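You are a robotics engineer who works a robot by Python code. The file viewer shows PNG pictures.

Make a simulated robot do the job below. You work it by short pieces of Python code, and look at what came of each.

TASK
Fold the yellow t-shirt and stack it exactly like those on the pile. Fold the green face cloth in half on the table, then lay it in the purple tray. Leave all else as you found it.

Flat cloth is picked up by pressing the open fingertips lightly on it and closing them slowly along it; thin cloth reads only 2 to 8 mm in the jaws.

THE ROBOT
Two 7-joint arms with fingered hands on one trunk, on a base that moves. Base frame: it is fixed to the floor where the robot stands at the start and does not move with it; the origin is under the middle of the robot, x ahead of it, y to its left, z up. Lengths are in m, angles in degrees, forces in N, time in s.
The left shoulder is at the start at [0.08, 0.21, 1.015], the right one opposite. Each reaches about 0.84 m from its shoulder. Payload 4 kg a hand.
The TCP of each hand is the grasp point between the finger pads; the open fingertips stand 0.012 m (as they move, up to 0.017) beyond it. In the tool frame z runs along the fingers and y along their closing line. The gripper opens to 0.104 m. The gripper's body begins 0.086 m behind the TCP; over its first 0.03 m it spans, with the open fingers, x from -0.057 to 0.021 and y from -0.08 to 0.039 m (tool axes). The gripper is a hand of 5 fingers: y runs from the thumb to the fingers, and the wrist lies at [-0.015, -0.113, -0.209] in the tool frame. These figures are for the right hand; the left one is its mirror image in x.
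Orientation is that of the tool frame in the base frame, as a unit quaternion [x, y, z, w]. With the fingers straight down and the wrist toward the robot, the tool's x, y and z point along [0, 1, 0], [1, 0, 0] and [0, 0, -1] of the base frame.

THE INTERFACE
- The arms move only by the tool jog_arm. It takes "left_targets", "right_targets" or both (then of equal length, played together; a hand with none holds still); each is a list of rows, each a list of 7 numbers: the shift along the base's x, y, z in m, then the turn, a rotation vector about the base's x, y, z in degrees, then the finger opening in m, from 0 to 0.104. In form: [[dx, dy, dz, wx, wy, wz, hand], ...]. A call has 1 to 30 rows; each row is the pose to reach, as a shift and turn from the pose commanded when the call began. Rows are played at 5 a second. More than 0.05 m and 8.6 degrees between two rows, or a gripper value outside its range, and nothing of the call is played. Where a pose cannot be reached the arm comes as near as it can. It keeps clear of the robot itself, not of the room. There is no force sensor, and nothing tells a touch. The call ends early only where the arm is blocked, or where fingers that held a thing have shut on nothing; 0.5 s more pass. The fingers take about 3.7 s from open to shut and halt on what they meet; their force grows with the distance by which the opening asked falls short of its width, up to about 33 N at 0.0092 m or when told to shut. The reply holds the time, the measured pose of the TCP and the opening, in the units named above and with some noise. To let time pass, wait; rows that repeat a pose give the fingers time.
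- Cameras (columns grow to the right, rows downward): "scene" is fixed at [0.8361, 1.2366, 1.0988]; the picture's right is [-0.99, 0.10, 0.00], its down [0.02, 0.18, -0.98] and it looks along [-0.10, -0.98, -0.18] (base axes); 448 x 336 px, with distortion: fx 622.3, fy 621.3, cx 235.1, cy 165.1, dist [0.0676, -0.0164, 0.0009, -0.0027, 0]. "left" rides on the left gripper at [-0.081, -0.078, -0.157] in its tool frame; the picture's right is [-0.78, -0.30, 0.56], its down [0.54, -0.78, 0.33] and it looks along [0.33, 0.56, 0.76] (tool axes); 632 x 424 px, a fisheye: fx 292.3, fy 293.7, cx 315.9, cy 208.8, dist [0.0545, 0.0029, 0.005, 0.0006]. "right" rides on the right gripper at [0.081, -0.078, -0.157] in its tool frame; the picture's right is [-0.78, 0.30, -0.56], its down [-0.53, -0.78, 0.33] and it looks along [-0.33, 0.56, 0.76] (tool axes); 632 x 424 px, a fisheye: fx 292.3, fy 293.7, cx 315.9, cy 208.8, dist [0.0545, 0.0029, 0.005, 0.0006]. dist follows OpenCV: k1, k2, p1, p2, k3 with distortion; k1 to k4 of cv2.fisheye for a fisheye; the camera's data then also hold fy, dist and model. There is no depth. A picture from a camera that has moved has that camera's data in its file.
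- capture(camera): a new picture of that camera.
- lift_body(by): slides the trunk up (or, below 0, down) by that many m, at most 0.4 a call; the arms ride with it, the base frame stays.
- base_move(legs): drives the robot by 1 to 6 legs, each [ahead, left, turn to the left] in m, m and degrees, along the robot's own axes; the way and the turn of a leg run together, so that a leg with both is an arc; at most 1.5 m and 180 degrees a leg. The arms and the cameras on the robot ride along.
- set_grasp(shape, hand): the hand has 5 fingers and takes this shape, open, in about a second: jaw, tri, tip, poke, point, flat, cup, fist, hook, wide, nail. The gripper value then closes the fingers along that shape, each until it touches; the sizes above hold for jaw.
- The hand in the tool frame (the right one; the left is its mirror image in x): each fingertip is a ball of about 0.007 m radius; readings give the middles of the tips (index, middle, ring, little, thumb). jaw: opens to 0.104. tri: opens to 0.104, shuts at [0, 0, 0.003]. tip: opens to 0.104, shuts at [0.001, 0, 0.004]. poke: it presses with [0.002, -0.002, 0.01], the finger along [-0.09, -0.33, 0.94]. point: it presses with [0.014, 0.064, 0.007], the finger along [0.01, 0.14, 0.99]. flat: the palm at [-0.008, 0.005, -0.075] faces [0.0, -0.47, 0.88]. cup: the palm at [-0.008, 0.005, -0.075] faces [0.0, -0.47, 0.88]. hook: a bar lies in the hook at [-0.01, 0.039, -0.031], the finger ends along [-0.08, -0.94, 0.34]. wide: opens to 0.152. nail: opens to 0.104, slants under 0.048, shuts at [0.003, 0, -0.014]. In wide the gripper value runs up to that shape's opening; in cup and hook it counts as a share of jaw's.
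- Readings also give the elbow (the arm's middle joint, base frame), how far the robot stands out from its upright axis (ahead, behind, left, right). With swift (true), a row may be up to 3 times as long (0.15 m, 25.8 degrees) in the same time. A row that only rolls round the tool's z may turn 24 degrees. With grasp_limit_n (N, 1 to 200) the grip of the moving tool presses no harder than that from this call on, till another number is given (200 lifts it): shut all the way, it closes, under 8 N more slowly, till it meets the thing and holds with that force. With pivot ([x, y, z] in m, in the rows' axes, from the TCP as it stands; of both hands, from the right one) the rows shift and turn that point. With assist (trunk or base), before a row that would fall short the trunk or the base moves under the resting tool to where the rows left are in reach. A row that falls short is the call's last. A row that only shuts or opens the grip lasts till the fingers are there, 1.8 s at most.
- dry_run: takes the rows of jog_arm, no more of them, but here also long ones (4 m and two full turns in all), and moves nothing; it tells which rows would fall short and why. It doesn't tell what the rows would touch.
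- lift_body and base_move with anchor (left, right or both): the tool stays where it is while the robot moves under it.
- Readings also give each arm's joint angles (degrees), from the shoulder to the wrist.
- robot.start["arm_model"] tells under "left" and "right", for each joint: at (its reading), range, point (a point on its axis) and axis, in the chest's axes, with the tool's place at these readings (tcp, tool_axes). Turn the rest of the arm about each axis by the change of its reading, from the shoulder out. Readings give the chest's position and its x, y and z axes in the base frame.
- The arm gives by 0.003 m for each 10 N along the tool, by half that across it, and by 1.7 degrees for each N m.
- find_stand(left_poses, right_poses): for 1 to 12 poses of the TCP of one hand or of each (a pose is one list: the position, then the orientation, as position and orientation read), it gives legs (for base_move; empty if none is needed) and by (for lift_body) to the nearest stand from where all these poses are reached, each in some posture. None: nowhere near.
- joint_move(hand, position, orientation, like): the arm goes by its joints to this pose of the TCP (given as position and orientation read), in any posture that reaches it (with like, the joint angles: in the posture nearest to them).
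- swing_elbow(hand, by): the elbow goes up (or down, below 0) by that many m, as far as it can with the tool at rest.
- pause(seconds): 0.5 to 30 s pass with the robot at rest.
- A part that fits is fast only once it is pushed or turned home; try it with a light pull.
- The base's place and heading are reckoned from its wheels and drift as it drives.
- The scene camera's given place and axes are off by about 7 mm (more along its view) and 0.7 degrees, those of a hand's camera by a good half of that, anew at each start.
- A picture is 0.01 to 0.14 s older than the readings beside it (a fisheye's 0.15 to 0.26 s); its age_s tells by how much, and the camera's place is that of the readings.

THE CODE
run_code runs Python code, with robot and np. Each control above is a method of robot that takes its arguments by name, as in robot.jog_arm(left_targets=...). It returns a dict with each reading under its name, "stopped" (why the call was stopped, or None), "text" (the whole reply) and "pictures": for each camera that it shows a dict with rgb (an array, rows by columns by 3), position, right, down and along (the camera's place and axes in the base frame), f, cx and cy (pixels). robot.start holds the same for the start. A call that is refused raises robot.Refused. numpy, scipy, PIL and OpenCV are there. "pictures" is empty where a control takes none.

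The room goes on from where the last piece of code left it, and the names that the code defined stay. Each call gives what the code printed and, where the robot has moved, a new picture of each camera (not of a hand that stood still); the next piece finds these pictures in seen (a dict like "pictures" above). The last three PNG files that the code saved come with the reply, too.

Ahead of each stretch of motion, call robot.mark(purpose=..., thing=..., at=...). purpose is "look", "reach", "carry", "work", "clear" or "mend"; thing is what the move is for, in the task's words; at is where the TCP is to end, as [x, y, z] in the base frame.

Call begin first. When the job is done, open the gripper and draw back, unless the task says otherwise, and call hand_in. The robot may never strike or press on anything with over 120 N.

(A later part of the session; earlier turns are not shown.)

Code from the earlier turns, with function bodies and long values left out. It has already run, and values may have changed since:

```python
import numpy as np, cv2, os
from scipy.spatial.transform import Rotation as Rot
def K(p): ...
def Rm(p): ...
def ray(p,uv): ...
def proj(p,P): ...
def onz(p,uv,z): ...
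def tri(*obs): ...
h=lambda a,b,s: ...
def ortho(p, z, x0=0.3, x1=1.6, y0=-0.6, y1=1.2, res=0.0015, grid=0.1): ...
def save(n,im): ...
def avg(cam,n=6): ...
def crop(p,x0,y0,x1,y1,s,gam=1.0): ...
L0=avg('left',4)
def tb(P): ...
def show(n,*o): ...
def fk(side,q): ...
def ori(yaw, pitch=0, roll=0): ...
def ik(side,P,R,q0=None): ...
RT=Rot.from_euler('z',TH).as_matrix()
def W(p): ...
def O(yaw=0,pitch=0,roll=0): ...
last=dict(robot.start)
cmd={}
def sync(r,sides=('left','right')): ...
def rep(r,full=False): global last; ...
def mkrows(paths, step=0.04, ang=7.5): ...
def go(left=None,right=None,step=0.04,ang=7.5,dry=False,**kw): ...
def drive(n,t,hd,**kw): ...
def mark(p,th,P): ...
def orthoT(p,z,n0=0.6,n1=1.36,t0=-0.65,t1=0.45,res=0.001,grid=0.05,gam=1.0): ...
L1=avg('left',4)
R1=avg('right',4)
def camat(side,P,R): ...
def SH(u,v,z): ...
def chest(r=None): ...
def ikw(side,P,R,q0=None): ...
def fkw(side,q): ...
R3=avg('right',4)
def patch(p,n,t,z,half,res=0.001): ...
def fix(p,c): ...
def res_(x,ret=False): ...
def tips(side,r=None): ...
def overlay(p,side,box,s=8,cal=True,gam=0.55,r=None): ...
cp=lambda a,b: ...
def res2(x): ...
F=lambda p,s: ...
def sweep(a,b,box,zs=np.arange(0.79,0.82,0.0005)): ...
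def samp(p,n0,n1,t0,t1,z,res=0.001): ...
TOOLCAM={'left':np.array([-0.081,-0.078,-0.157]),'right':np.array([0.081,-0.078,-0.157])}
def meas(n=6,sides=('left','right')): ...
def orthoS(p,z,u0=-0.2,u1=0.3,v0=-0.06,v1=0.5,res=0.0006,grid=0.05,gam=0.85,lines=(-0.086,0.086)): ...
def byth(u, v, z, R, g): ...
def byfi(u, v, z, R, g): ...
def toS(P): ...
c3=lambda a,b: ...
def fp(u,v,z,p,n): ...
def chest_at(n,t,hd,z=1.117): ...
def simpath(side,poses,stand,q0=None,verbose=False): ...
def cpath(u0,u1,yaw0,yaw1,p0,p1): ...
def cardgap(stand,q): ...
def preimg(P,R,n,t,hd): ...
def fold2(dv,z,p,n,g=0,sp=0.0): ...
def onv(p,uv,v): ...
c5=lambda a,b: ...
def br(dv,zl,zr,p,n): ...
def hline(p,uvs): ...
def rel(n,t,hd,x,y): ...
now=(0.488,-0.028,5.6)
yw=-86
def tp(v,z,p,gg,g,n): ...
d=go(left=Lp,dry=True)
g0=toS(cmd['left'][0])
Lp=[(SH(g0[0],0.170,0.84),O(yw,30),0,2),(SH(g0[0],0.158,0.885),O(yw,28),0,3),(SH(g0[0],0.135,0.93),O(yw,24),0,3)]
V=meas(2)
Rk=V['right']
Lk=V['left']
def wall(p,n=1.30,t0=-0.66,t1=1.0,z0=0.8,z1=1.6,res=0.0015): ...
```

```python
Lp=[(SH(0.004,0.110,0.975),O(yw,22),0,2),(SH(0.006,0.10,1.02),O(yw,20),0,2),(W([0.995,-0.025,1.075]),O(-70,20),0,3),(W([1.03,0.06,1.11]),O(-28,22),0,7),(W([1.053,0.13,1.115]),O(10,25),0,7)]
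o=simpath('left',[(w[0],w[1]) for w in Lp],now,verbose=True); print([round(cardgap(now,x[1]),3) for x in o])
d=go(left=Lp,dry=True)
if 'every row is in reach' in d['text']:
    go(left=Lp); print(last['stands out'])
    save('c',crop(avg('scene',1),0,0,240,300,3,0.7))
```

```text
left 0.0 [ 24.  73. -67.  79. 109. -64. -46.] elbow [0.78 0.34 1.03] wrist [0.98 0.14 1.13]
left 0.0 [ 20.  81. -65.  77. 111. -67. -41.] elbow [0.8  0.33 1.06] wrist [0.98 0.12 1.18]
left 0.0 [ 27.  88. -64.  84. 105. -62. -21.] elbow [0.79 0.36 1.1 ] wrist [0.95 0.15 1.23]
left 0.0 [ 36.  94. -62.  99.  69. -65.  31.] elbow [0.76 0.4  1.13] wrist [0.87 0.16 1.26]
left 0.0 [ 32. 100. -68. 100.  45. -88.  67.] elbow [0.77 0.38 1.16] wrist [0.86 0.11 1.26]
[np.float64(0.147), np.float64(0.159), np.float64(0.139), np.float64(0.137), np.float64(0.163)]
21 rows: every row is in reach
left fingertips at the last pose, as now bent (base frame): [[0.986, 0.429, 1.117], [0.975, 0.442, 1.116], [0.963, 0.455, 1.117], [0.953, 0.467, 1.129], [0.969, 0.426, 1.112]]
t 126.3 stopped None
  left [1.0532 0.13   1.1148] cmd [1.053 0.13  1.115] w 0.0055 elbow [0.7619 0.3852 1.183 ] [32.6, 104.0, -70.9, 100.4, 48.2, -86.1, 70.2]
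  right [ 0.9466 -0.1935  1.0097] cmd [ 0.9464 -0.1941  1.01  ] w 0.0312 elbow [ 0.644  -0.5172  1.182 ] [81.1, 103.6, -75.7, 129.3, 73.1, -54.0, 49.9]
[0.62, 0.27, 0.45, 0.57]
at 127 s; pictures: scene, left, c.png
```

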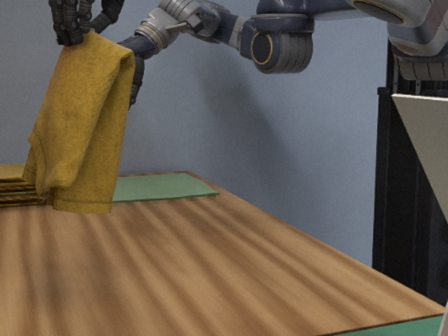

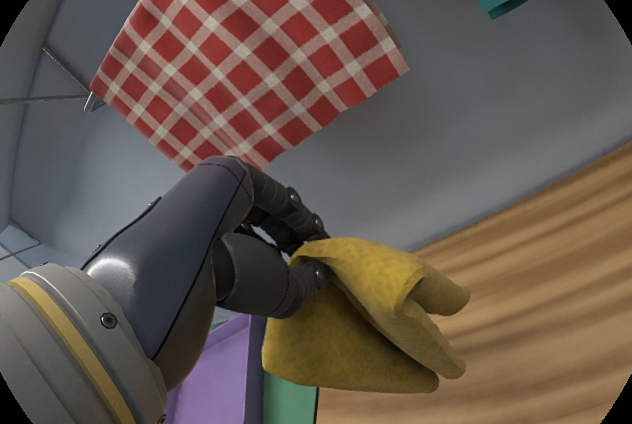

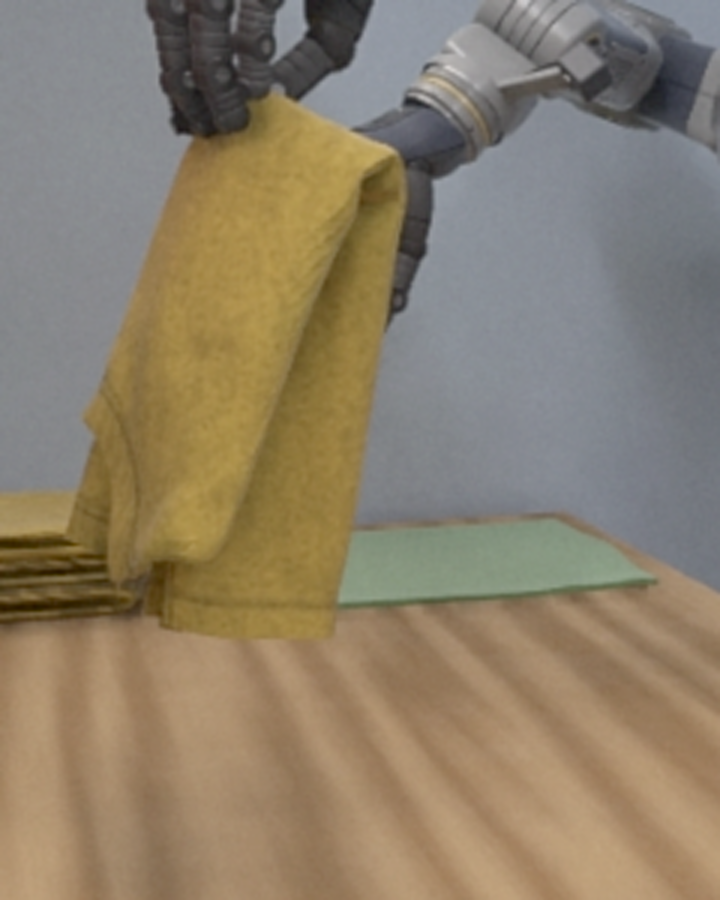

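```python
V={s:F(robot.capture(camera=s)['pictures'][s],s) for s in ('left','right')}; Sf=F(robot.capture(camera='scene')['pictures']['scene'],'scene')
save('a',crop(V['left'],220,200,500,424,4,0.6)); save('b',crop(V['right'],0,0,632,424,1.6,0.7))
for nm,a,b in [('fold left end',(130,55),(272,366)),('hem left corner',(110,212),(437,385))]: show(nm,(Sf,a),(V['left'],b))
print(last['left_fingertips'])
```

```text
fold left end [0.8996 0.4571 1.0959] [0.0031, 0.0031] table frame [0.9933 0.1776 1.0959]
hem left corner [0.9358 0.4233 0.8963] [0.0068, 0.0068] table frame [1.0182 0.1347 0.8963]
[[-0.0074, 0.0112, 0.0042], [0.0102, 0.0091, 0.0027], [0.0273, 0.0054, 0.0004], [0.044, 0.0065, -0.0117], [0.0013, -0.0039, 0.0011]]
at 128 s; pictures: a.png, b.png
```

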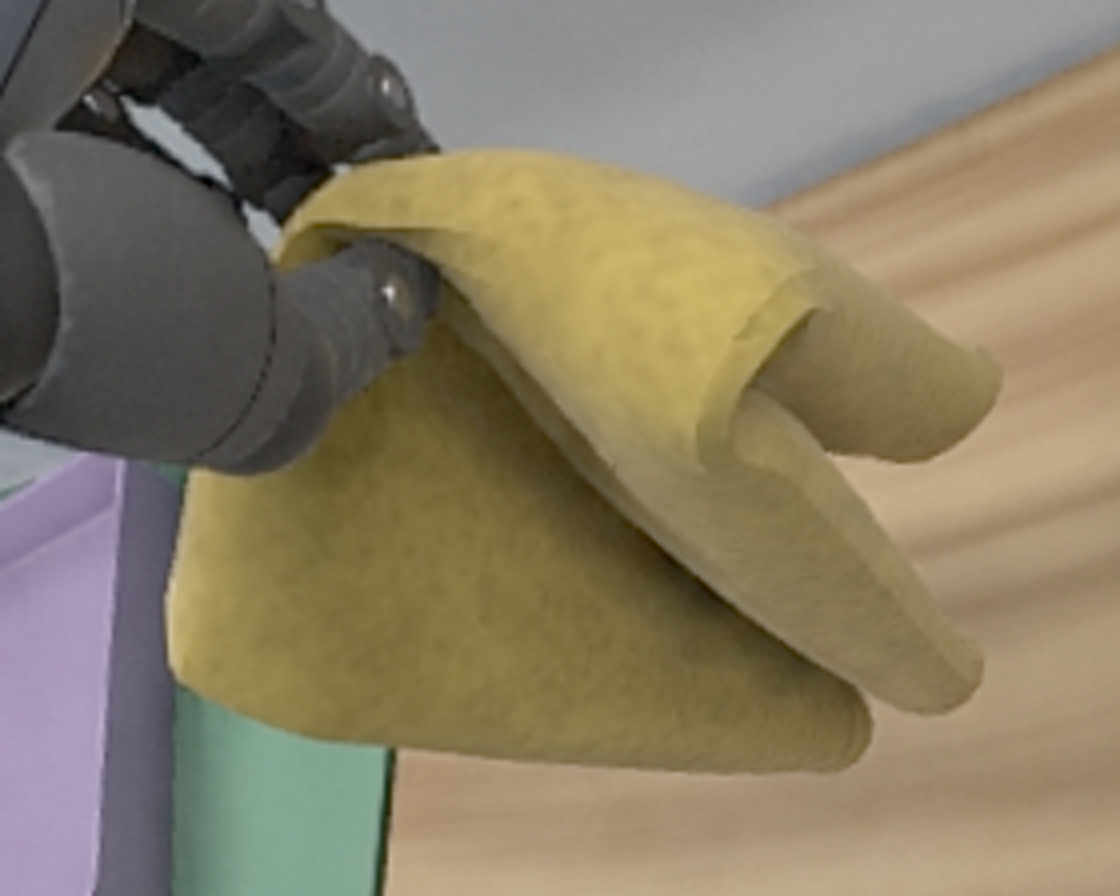

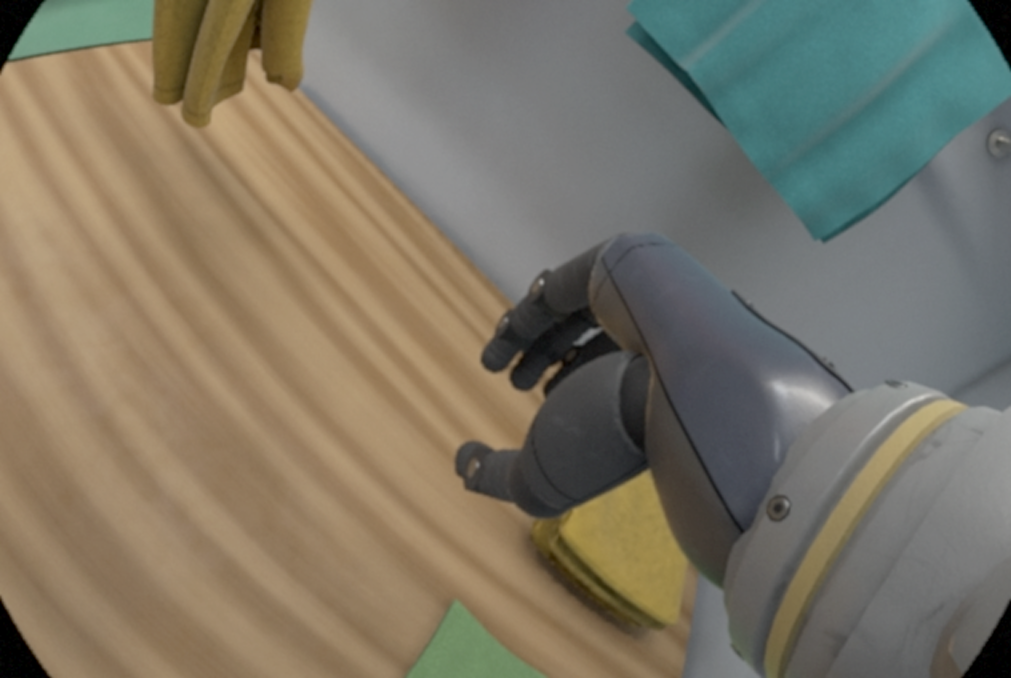

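```python
Lp=[(W([1.02,0.09,1.085]),O(3,0),0,5),(W([0.99,0.06,1.06]),O(0,-25),0,5)]
o=simpath('left',[(w[0],w[1]) for w in Lp],now,verbose=True)
d=go(left=Lp,dry=True)
if 'every row is in reach' in d['text']:
    mark('mend','yellow t-shirt',Lp[-1][0]); go(left=Lp)
    V={s:F(robot.capture(camera=s)['pictures'][s],s) for s in ('left','right')}
    save('b',crop(V['right'],0,0,316,212,3,0.7))
```

```text
left 0.0 [ 24. 103. -66.  86.  69. -95.  56.] elbow [0.79 0.35 1.18] wrist [0.91 0.1  1.29]
left 0.0 [  13.  101.  -66.   67.   82. -108.   47.] elbow [0.82 0.3  1.17] wrist [0.98 0.07 1.3 ]
10 rows: every row is in reach
left fingertips at the last pose, as now bent (base frame): [[0.941, 0.339, 1.052], [0.934, 0.356, 1.053], [0.928, 0.37, 1.058], [0.929, 0.387, 1.068], [0.927, 0.343, 1.061]]
t 130.2 stopped None
  left [0.9902 0.0596 1.0596] cmd [0.99 0.06 1.06] w 0.0034 elbow [0.8152 0.3023 1.182 ] [13.3, 103.9, -70.4, 66.5, 86.3, -105.4, 47.7]
  right [ 0.9463 -0.1939  1.0098] cmd [ 0.9464 -0.1941  1.01  ] w 0.0312 elbow [ 0.644  -0.5172  1.182 ] [81.2, 103.6, -75.7, 129.3, 73.1, -54.0, 49.9]
at 132 s; pictures: scene, left, b.png
```

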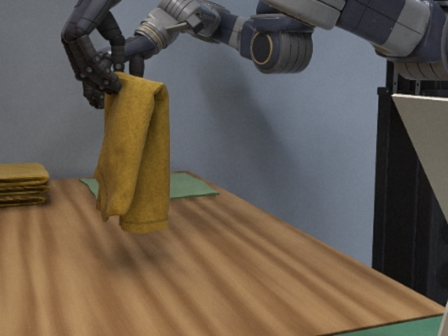

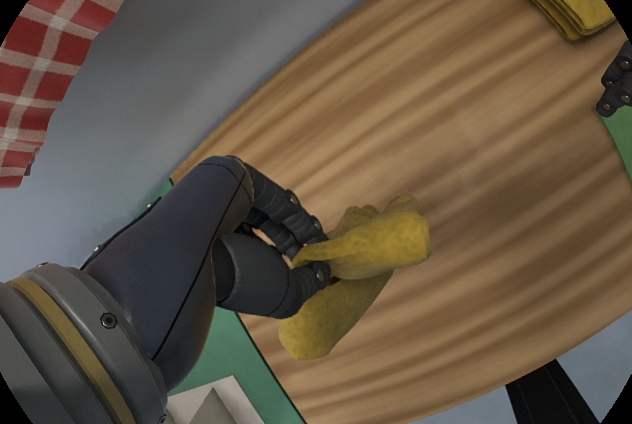

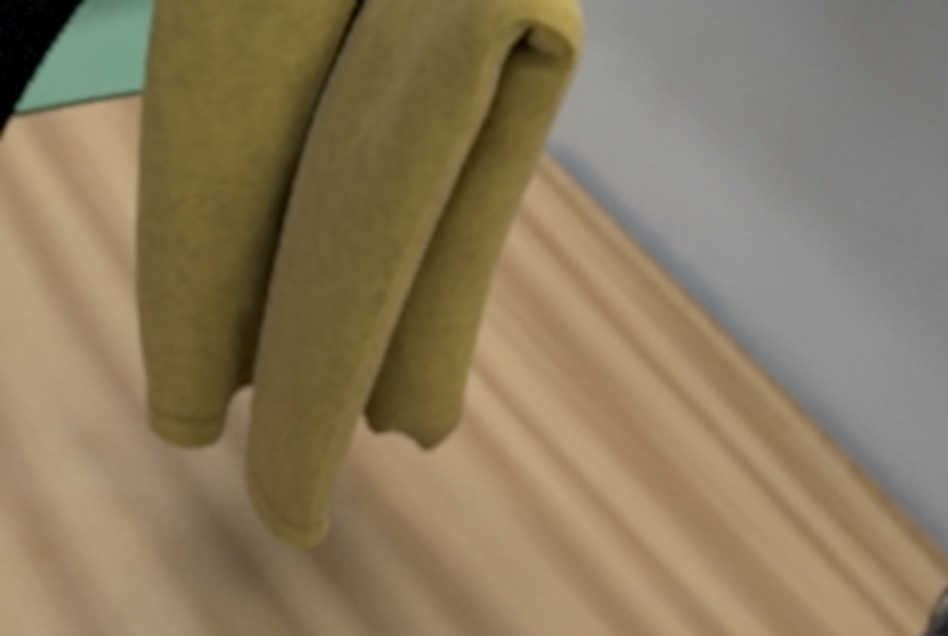

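```python
Sf=F(seen['scene'],'scene')
r3=lambda a,b:(a/3-.33,b/3-.33)
for nm,a,b in [('hem L',(165,228),r3(175,440)),('hem R',(135,231),r3(285,540)),('hem R2',(123,226),r3(310,545)),('collar R',(104,220),r3(430,447))]: show(nm,(Sf,a),(V['right'],b))
show('fold R',(V['left'],(428,245)),(V['right'],r3(560,10)))
show('fold L',(V['left'],(300,352)),(Sf,(162,85)))
save('a',crop(Sf,60,50,200,250,5,0.6)); save('b',crop(V['left'],240,170,460,380,4.5,0.6)); print(last['left_fingertips'])
```

```text
hem L [0.8652 0.3402 0.849 ] [0.0051, 0.0051] table frame [0.9266 0.0756 0.849 ]
hem R [0.9053 0.2955 0.832 ] [0.0006, 0.0006] table frame [0.952  0.0212 0.832 ]
hem R2 [0.9184 0.2883 0.8368] [0.0058, 0.0058] table frame [0.9626 0.0106 0.8368]
collar R [0.9586 0.3055 0.8575] [0.0096, 0.0096] table frame [1.006  0.0154 0.8575]
fold R [0.9288 0.2697 1.0683] [0.0024, 0.0024] table frame [ 0.9671 -0.0102  1.0683]
fold L [0.8633 0.3788 1.055 ] [0.0028, 0.0028] table frame [0.9359 0.1131 1.055 ]
[[-0.0057, 0.0108, 0.0044], [0.0116, 0.0084, 0.0028], [0.0275, 0.0042, 0.0], [0.0423, 0.0064, -0.0116], [0.0012, -0.005, 0.0005]]
at 132 s; pictures: a.png, b.png
```

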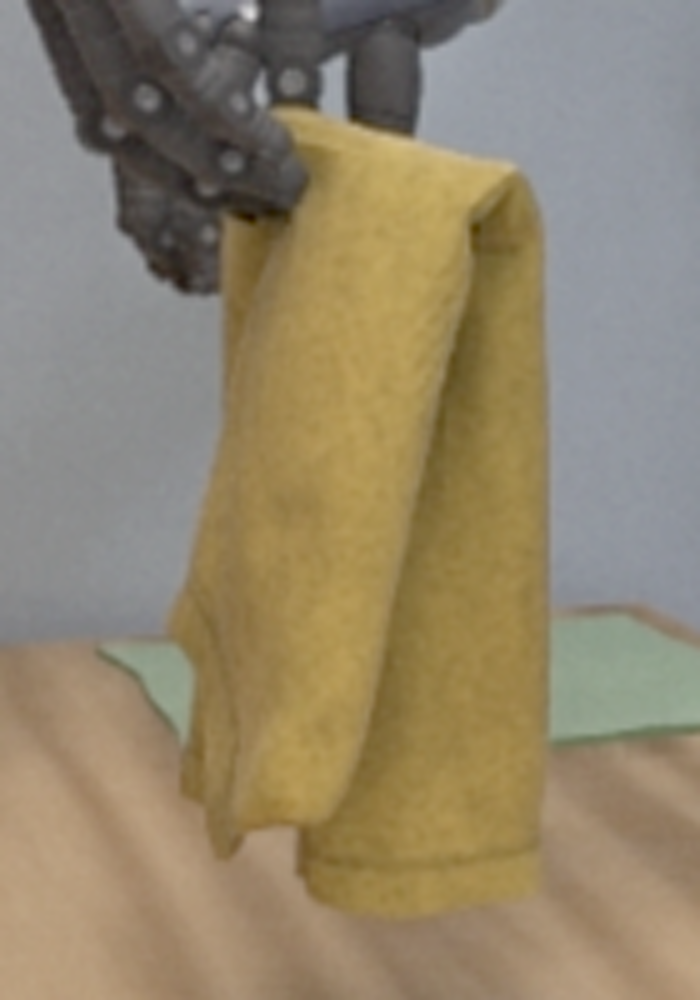

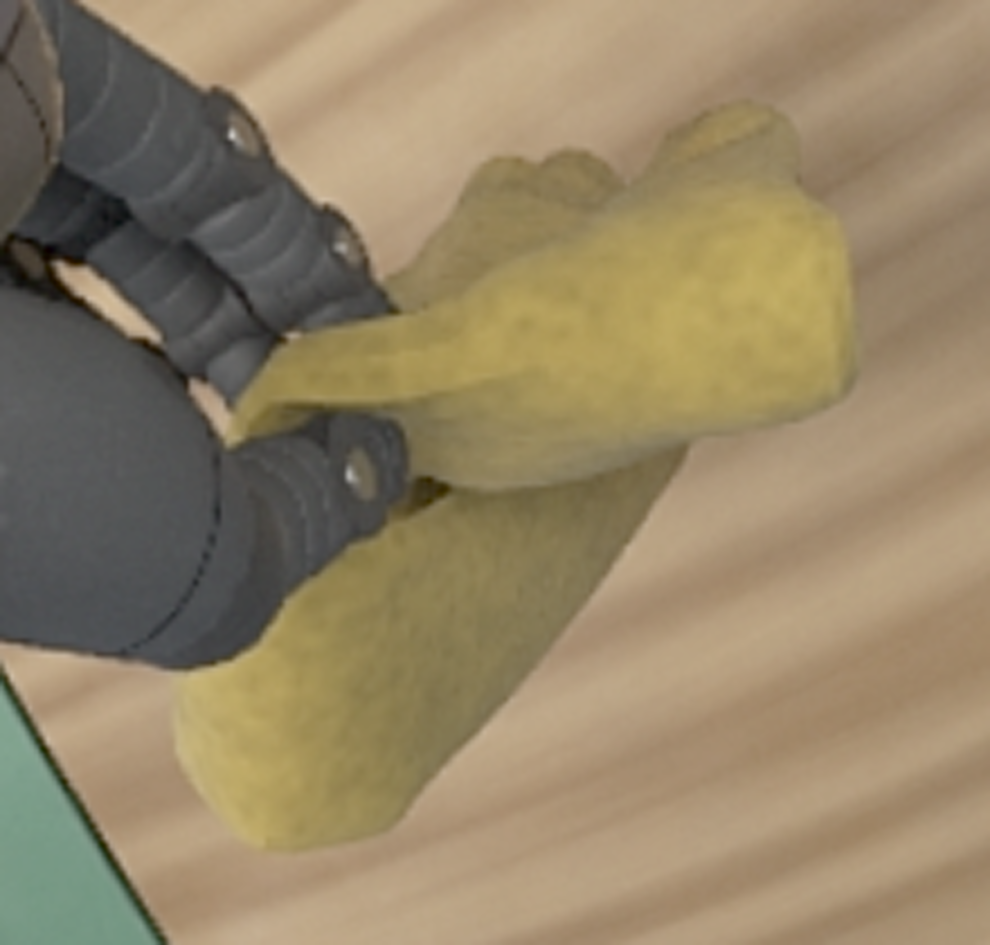

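```python
Lp=[(W([0.90,0.045,1.062]),O(2,-22),0,4),(W([0.915,0.050,1.035]),O(3,-22),0,2),(W([0.965,0.067,0.995]),O(5,-24),0,4),(W([1.02,0.085,0.935]),O(7,-26),0,4)]
d=go(left=Lp,dry=True)
if 'every row is in reach' in d['text']:
    mark('mend','yellow t-shirt',W([1.08,0.105,0.835])); go(left=Lp)
    V={s:F(robot.capture(camera=s)['pictures'][s],s) for s in ('left','right')}
    save('b',crop(V['right'],0,0,316,300,3,0.7))
```

```text
14 rows: every row is in reach
left fingertips at the last pose, as now bent (base frame): [[0.962, 0.374, 0.926], [0.953, 0.388, 0.929], [0.945, 0.402, 0.933], [0.944, 0.418, 0.943], [0.948, 0.375, 0.936]]
t 135.2 stopped None
  left [1.0201 0.0845 0.9345] cmd [1.02  0.085 0.935] w 0.0034 elbow [0.8126 0.325  1.129 ] [17.3, 92.9, -82.0, 68.9, 80.9, -91.6, 51.9]
  right [ 0.9464 -0.194   1.0102] cmd [ 0.9464 -0.1941  1.01  ] w 0.0312 elbow [ 0.644  -0.5172  1.183 ] [81.2, 103.6, -75.7, 129.3, 73.0, -54.0, 49.9]
at 136 s; pictures: scene, left, b.png
```

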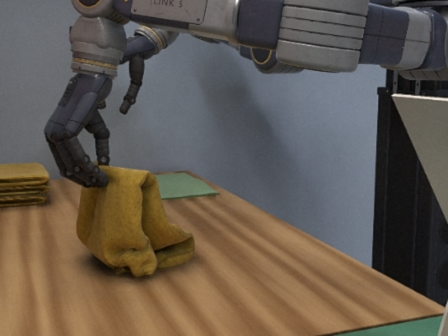

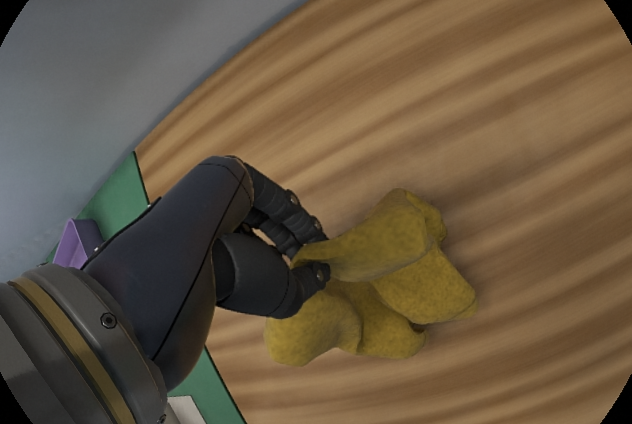

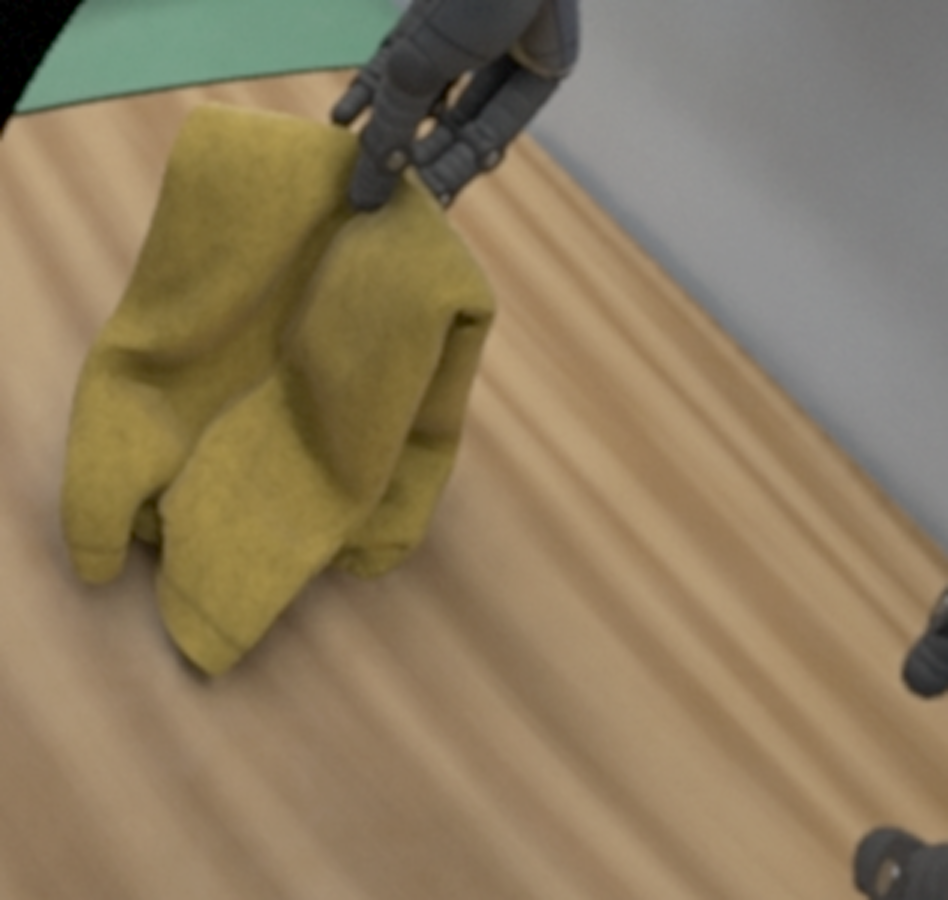

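```python
Lp=[(W([1.075,0.095,0.895]),O(6,-22),0,3),(W([1.12,0.10,0.855]),O(4,-14),0,3),(W([1.145,0.10,0.835]),O(3,-8),0,2)]
d=go(left=Lp,dry=True)
if 'every row is in reach' in d['text']:
    go(left=Lp)
    V={s:F(robot.capture(camera=s)['pictures'][s],s) for s in ('left','right')}
    save('b',crop(V['right'],20,0,280,240,4,0.7)); save('c',crop(robot.capture(camera='scene')['pictures']['scene'],0,170,220,310,5,0.7))
```

```text
8 rows: every row is in reach
left fingertips at the last pose, as now bent (base frame): [[1.08, 0.424, 0.829], [1.071, 0.439, 0.831], [1.062, 0.453, 0.834], [1.06, 0.468, 0.846], [1.063, 0.425, 0.835]]
t 137.5 stopped None
  left [1.1457 0.0996 0.8347] cmd [1.145 0.1   0.835] w 0.0034 elbow [0.8236 0.2956 1.081 ] [11.1, 83.1, -90.1, 51.1, 65.4, -63.1, 42.5]
  right [ 0.9466 -0.194   1.0101] cmd [ 0.9464 -0.1941  1.01  ] w 0.0312 elbow [ 0.644  -0.5172  1.183 ] [81.2, 103.5, -75.8, 129.4, 72.9, -53.9, 50.0]
at 138 s; pictures: scene, left, b.png, c.png
```

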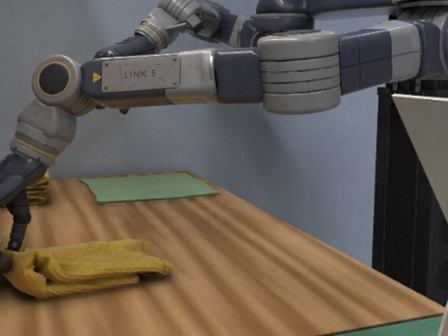

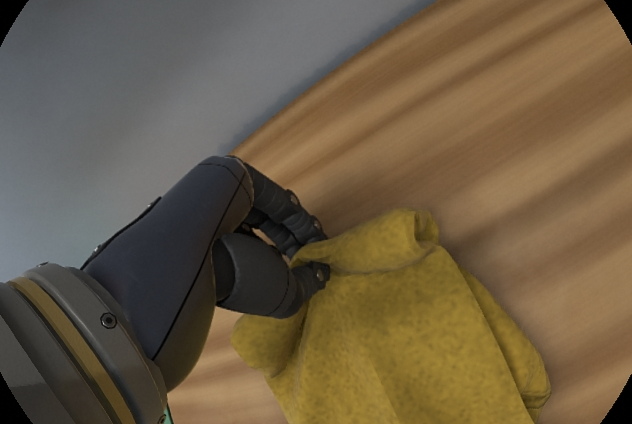

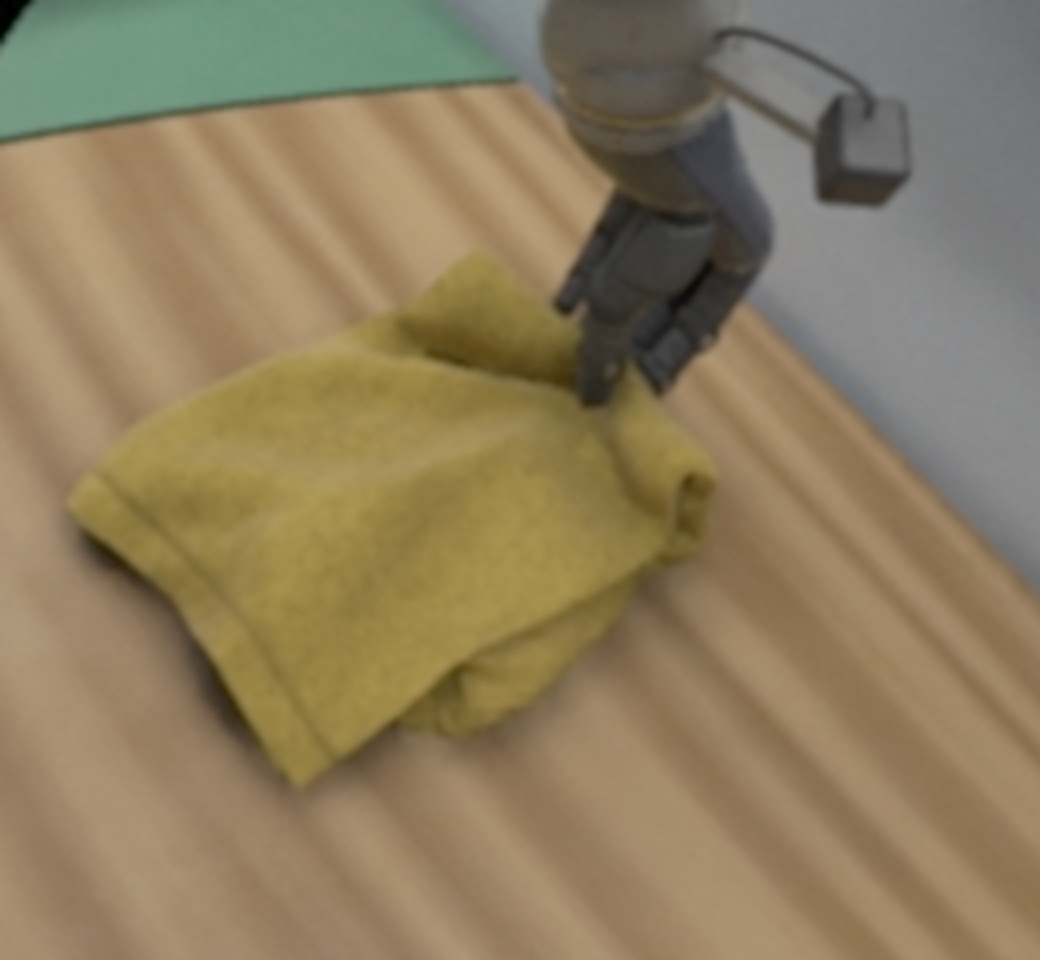

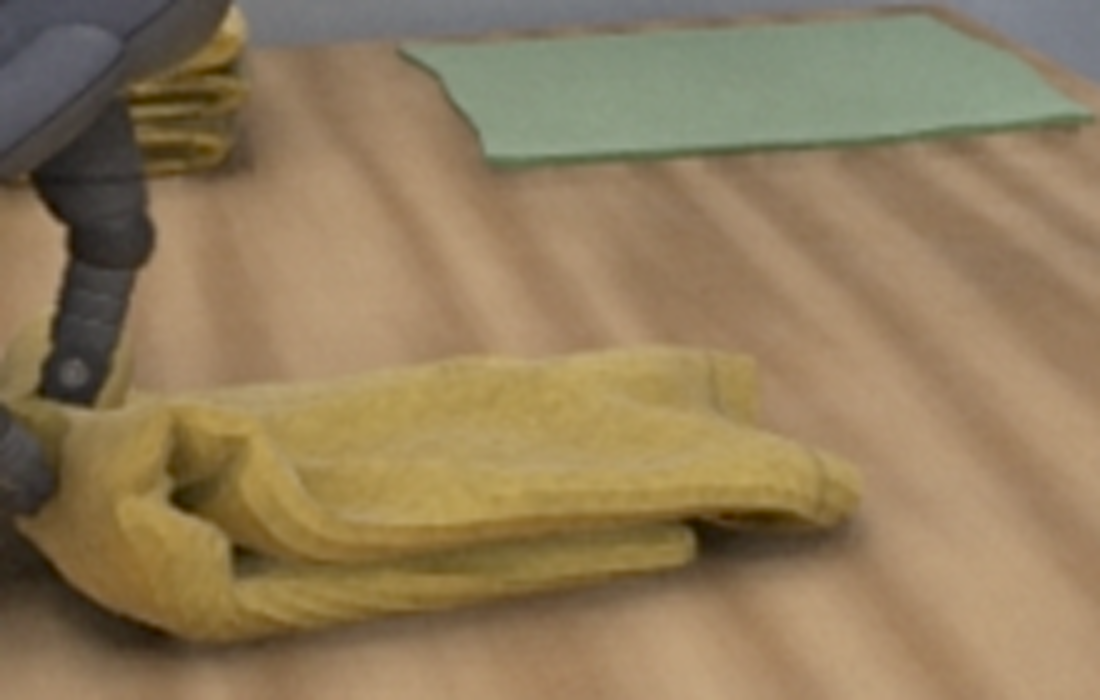

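```python
def two(c,yaw,pitch,sep=0.115,g=0.0,n=1,dz=0.0):
    c=np.array(c,float); a=np.radians(yaw); l=np.array([-np.sin(a),np.cos(a),0])
    return (W(c+l*sep/2+[0,0,dz]),O(yaw-22,pitch,-12),g,n),(W(c-l*sep/2),O(yaw+5,pitch,5),g,n)
for pt in (0,25,45):
    l,r_=two([1.13,0.1,0.85],0,pt); cl=l[0]+l[1]@TOOLCAM['left']; cr=r_[0]+r_[1]@TOOLCAM['right']
    print(pt,'cameras apart',np.linalg.norm(cl-cr).round(3),tb(cl),tb(cr),'wrists',tb(l[0]+l[1]@[0.015,-0.113,-0.209]),tb(r_[0]+r_[1]@[-0.015,-0.113,-0.209]))
mark('mend','yellow t-shirt',W([1.12,0.16,0.90]))
go(left=[(W([1.148,0.10,0.837]),O(3,-6),0.04,7),(W([1.145,0.105,0.875]),O(0,0),0.045,2),(W([1.115,0.16,0.90]),O(-18,6,-12),0.05,3)],
   right=[(W([0.99,-0.15,0.99]),O(15,12),0.04,7),(W([1.04,-0.09,0.96]),O(12,10),0.045,2),(W([1.09,-0.01,0.92]),O(9,8,5),0.05,3)])
V=meas(2); Sf=F(avg('scene',2),'scene')
save('a',orthoT(V['left'],0.84,0.88,1.22,-0.06,0.26,0.0004,0.02)); save('b',orthoT(V['right'],0.84,0.88,1.22,-0.06,0.26,0.0004,0.02)); save('c',crop(Sf,0,170,220,310,5,0.7))
```

```text
0 cameras apart 0.042 [1.0402 0.1435 1.0204] [1.0465 0.1025 1.0135] wrists [1.047  0.2537 1.0513] [ 1.0203 -0.0004  1.0569]
25 cameras apart 0.056 [0.9818 0.1565 0.9738] [0.9873 0.1014 0.966 ] wrists [0.9697 0.2699 0.9854] [ 0.9424 -0.0013  0.9898]
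45 cameras apart 0.055 [0.9506 0.1571 0.9215] [0.9579 0.1036 0.9127] wrists [0.9297 0.2695 0.9133] [0.905  0.0019 0.9163]
t 140.9 stopped None
  left [1.1148 0.1597 0.9001] cmd [1.115 0.16  0.9  ] w 0.0492 elbow [0.7432 0.4065 1.061 ] [37.8, 79.8, -81.4, 72.1, 80.9, -50.7, 12.5]
  right [ 1.0898 -0.0097  0.9197] cmd [ 1.09 -0.01  0.92] w 0.049 elbow [ 0.8635 -0.3506  1.121 ] [25.9, 90.6, -91.9, 89.0, 50.4, -64.6, 72.3]
left dev mm [-0.1 -0.4  0.2] sd [0. 0. 0.] rot [ 0.04  0.04 -0.24]
right dev mm [-0.1  0.3 -0.5] sd [0. 0. 0.] rot [-0.05  0.07 -0.08]
at 141 s; pictures: scene, right, left, a.png, b.png, c.png
```

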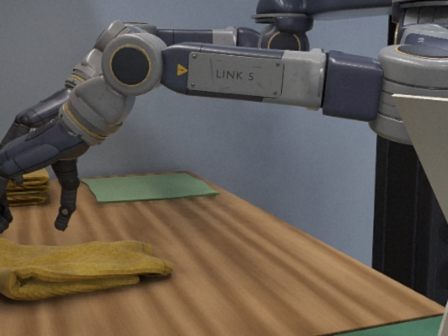

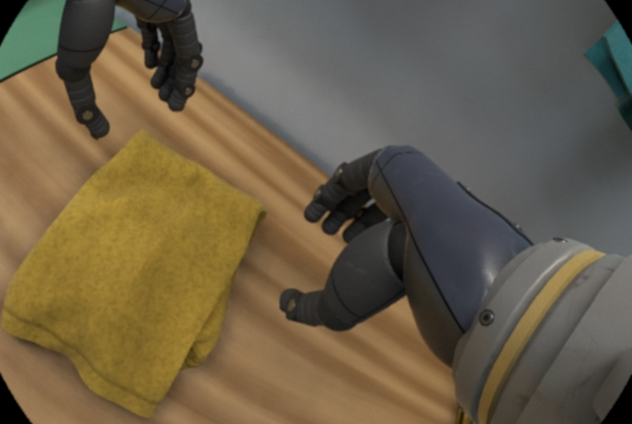

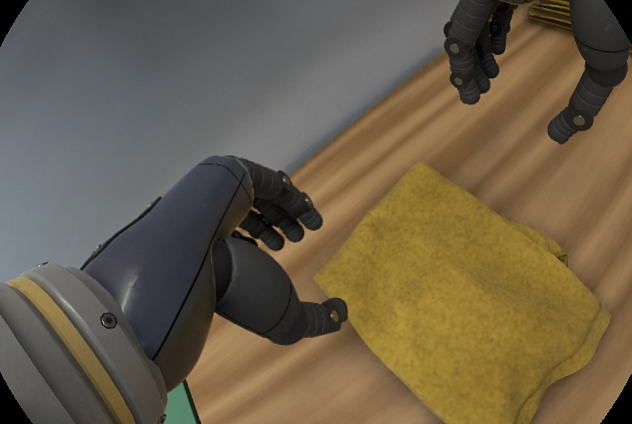

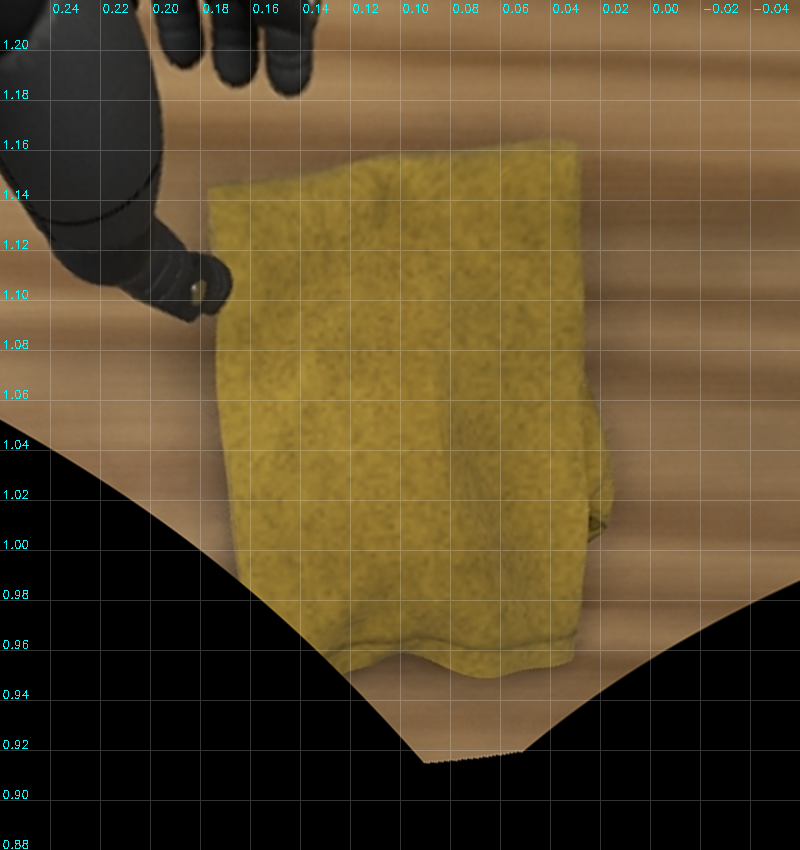

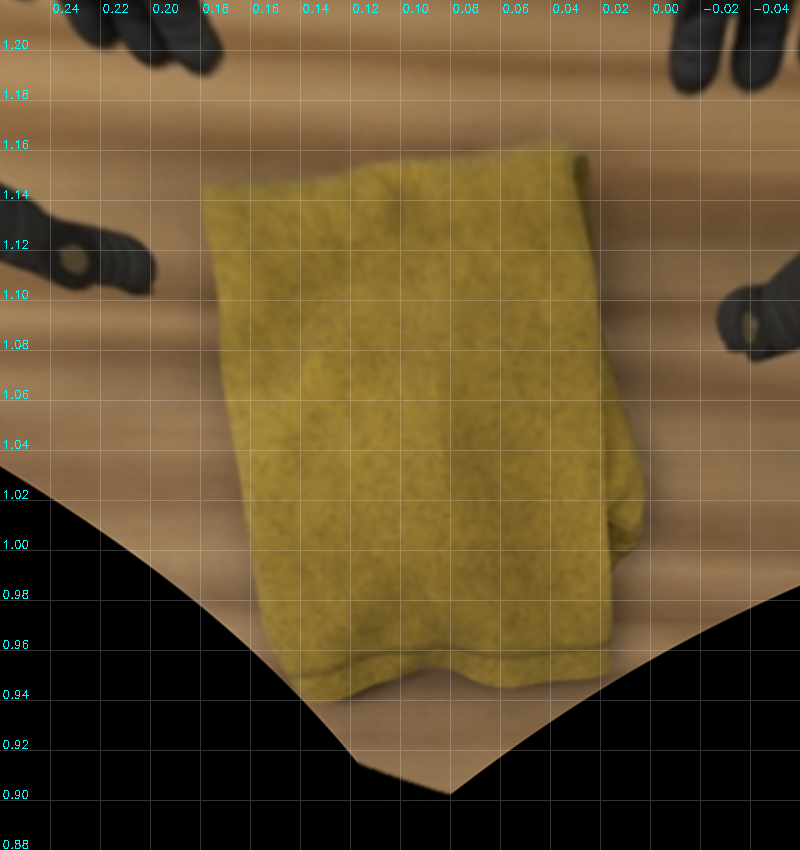

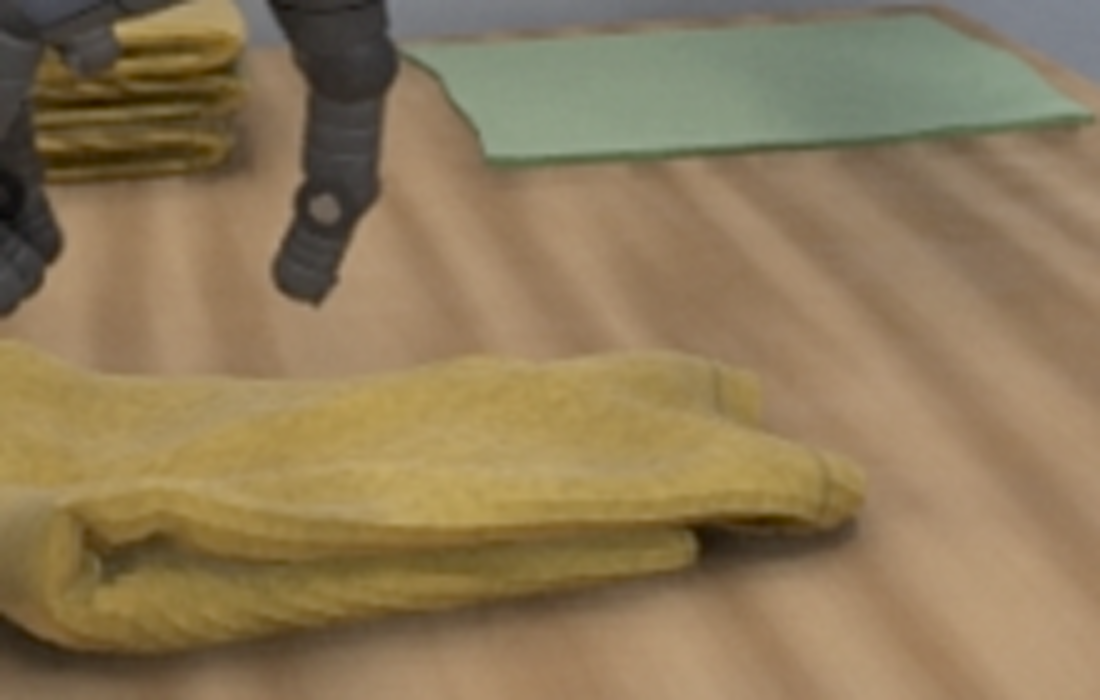

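```python
def op(p,c,r,z=0.84,n1=1.22,t1=0.26,res=0.0004): return proj(p,W([n1-r*res,t1-c*res,z]))[0]
for nm,a,b in [('fold L',(210,187),(202,187)),('fold R',(575,142),(565,144)),('dimple',(385,200),(402,205)),('hem R',(573,659),(608,674)),('hem notch',(403,653),(437,667)),('shoulder R',(600,523),(625,523))]:
    show(nm,(V['left'],op(V['left'],*a)),(V['right'],op(V['right'],*b)))
RL0=ori(-22,25,-12); RR0=ori(5,25,5)
def two(c,yaw,pitch,sep=0.112,g=0.0,n=1,dz=0.0):
    c=np.array(c,float); a=np.radians(yaw); l=np.array([-np.sin(a),np.cos(a),0])
    M=RT@Rot.from_euler('z',yaw,degrees=True).as_matrix()@Rot.from_euler('y',-(pitch-25),degrees=True).as_matrix()
    return (W(c+l*sep/2+[0,0,dz]),M@RL0,g,n),(W(c-l*sep/2),M@RR0,g,n)
def tipsfor(side,w,g=None):
    g=w[2] if g is None else g; s=1 if side=='right' else -1; y=g/2+0.007
    return tb(w[0]+np.array([[0.006*s,y,0.004],[-0.011*s,y,0.004],[-0.027*s,y+0.001,0],[-0.042*s,y+0.003,-0.012],[0,-y-0.001,0.003]])@w[1].T)
l,r_=two([1.146,0.103,0.826],7,-22,g=0.036)
print(tipsfor('left',l),tipsfor('right',r_)); print(np.linalg.norm(l[0]+l[1]@TOOLCAM['left']-r_[0]-r_[1]@TOOLCAM['right']))
_=go(left=[l],right=[r_],dry=True)
```

```text
fold L [1.0412 0.497  0.8474] [0.0004, 0.0004] table frame [1.1404 0.1749 0.8474]
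fold R [1.0978 0.3671 0.8478] [0.0007, 0.0007] table frame [1.1571 0.0341 0.8478]
dimple [1.0699 0.431  0.8245] [0.0002, 0.0002] table frame [1.1488 0.1034 0.8245]
hem R [0.9028 0.2869 0.8056] [0.0006, 0.0006] table frame [0.9472 0.0137 0.8056]
hem notch [0.883  0.3628 0.8056] [0.0004, 0.0004] table frame [0.9502 0.0921 0.8056]
shoulder R [0.9665 0.3006 0.8203] [0.0016, 0.0016] table frame [1.0122 0.0084 0.8203]
[[1.1608 0.1479 0.8162]
 [1.1606 0.1634 0.8092]
 [1.1628 0.1794 0.8057]
 [1.1691 0.1974 0.8089]
 [1.114  0.1612 0.8328]] [[1.1734 0.0575 0.8137]
 [1.1754 0.0407 0.8116]
 [1.1797 0.0248 0.8129]
 [1.188  0.0095 0.8213]
 [1.1279 0.0436 0.833 ]]
0.05287340797778519
5 rows: every row is in reach
left fingertips at the last pose, as now bent (base frame): [[1.075, 0.478, 0.814], [1.071, 0.492, 0.807], [1.068, 0.508, 0.803], [1.068, 0.528, 0.806], [1.014, 0.475, 0.835]]
right fingertips at the last pose, as now bent (base frame): [[1.112, 0.397, 0.811], [1.119, 0.382, 0.809], [1.127, 0.366, 0.811], [1.14, 0.354, 0.819], [1.061, 0.365, 0.836]]
at 141 s; pictures: scene
```

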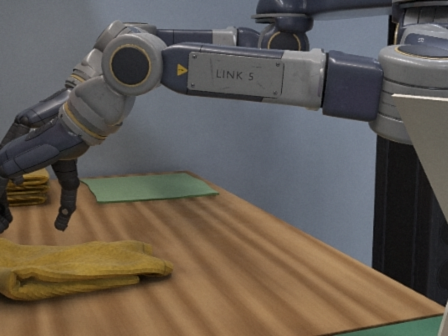

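```python
print(last['time_s'],tb(cmd['left'][0]),tb(cmd['right'][0]),cmd['left'][2],cmd['right'][2])
V=meas(1); Sf=F(robot.capture(camera='scene')['pictures']['scene'],'scene')
save('a',crop(V['right'],0,110,300,424,3,0.7)); save('b',crop(V['left'],290,140,632,424,3,0.7))
def onT(p,uv,t):
    d=tb(ray(p,uv)); o=tb(p['position']); return o+d*((t-o[1])/d[:,1])[:,None]
c5=lambda a,b:(a/5-.4,170+b/5-.4)
print('left side profile',onT(Sf,[c5(70,510),c5(160,515),c5(250,545),c5(40,580),c5(100,640),c5(690,550),c5(860,495)],0.172))
```

```text
140.9 [1.115 0.16  0.9  ] [ 1.09 -0.01  0.92] 0.05 0.05
left dev mm [-0.1 -0.4  0.2] sd [0. 0. 0.] rot [ 0.04  0.04 -0.24]
right dev mm [-0.1  0.3 -0.5] sd [0. 0. 0.] rot [-0.05  0.07 -0.08]
left side profile [[1.1323 0.172  0.8432]
 [1.1126 0.172  0.8392]
 [1.0927 0.172  0.8288]
 [1.1396 0.172  0.8271]
 [1.1272 0.172  0.8103]
 [0.986  0.172  0.812 ]
 [0.9409 0.172  0.8206]]
at 141 s; pictures: a.png, b.png
```

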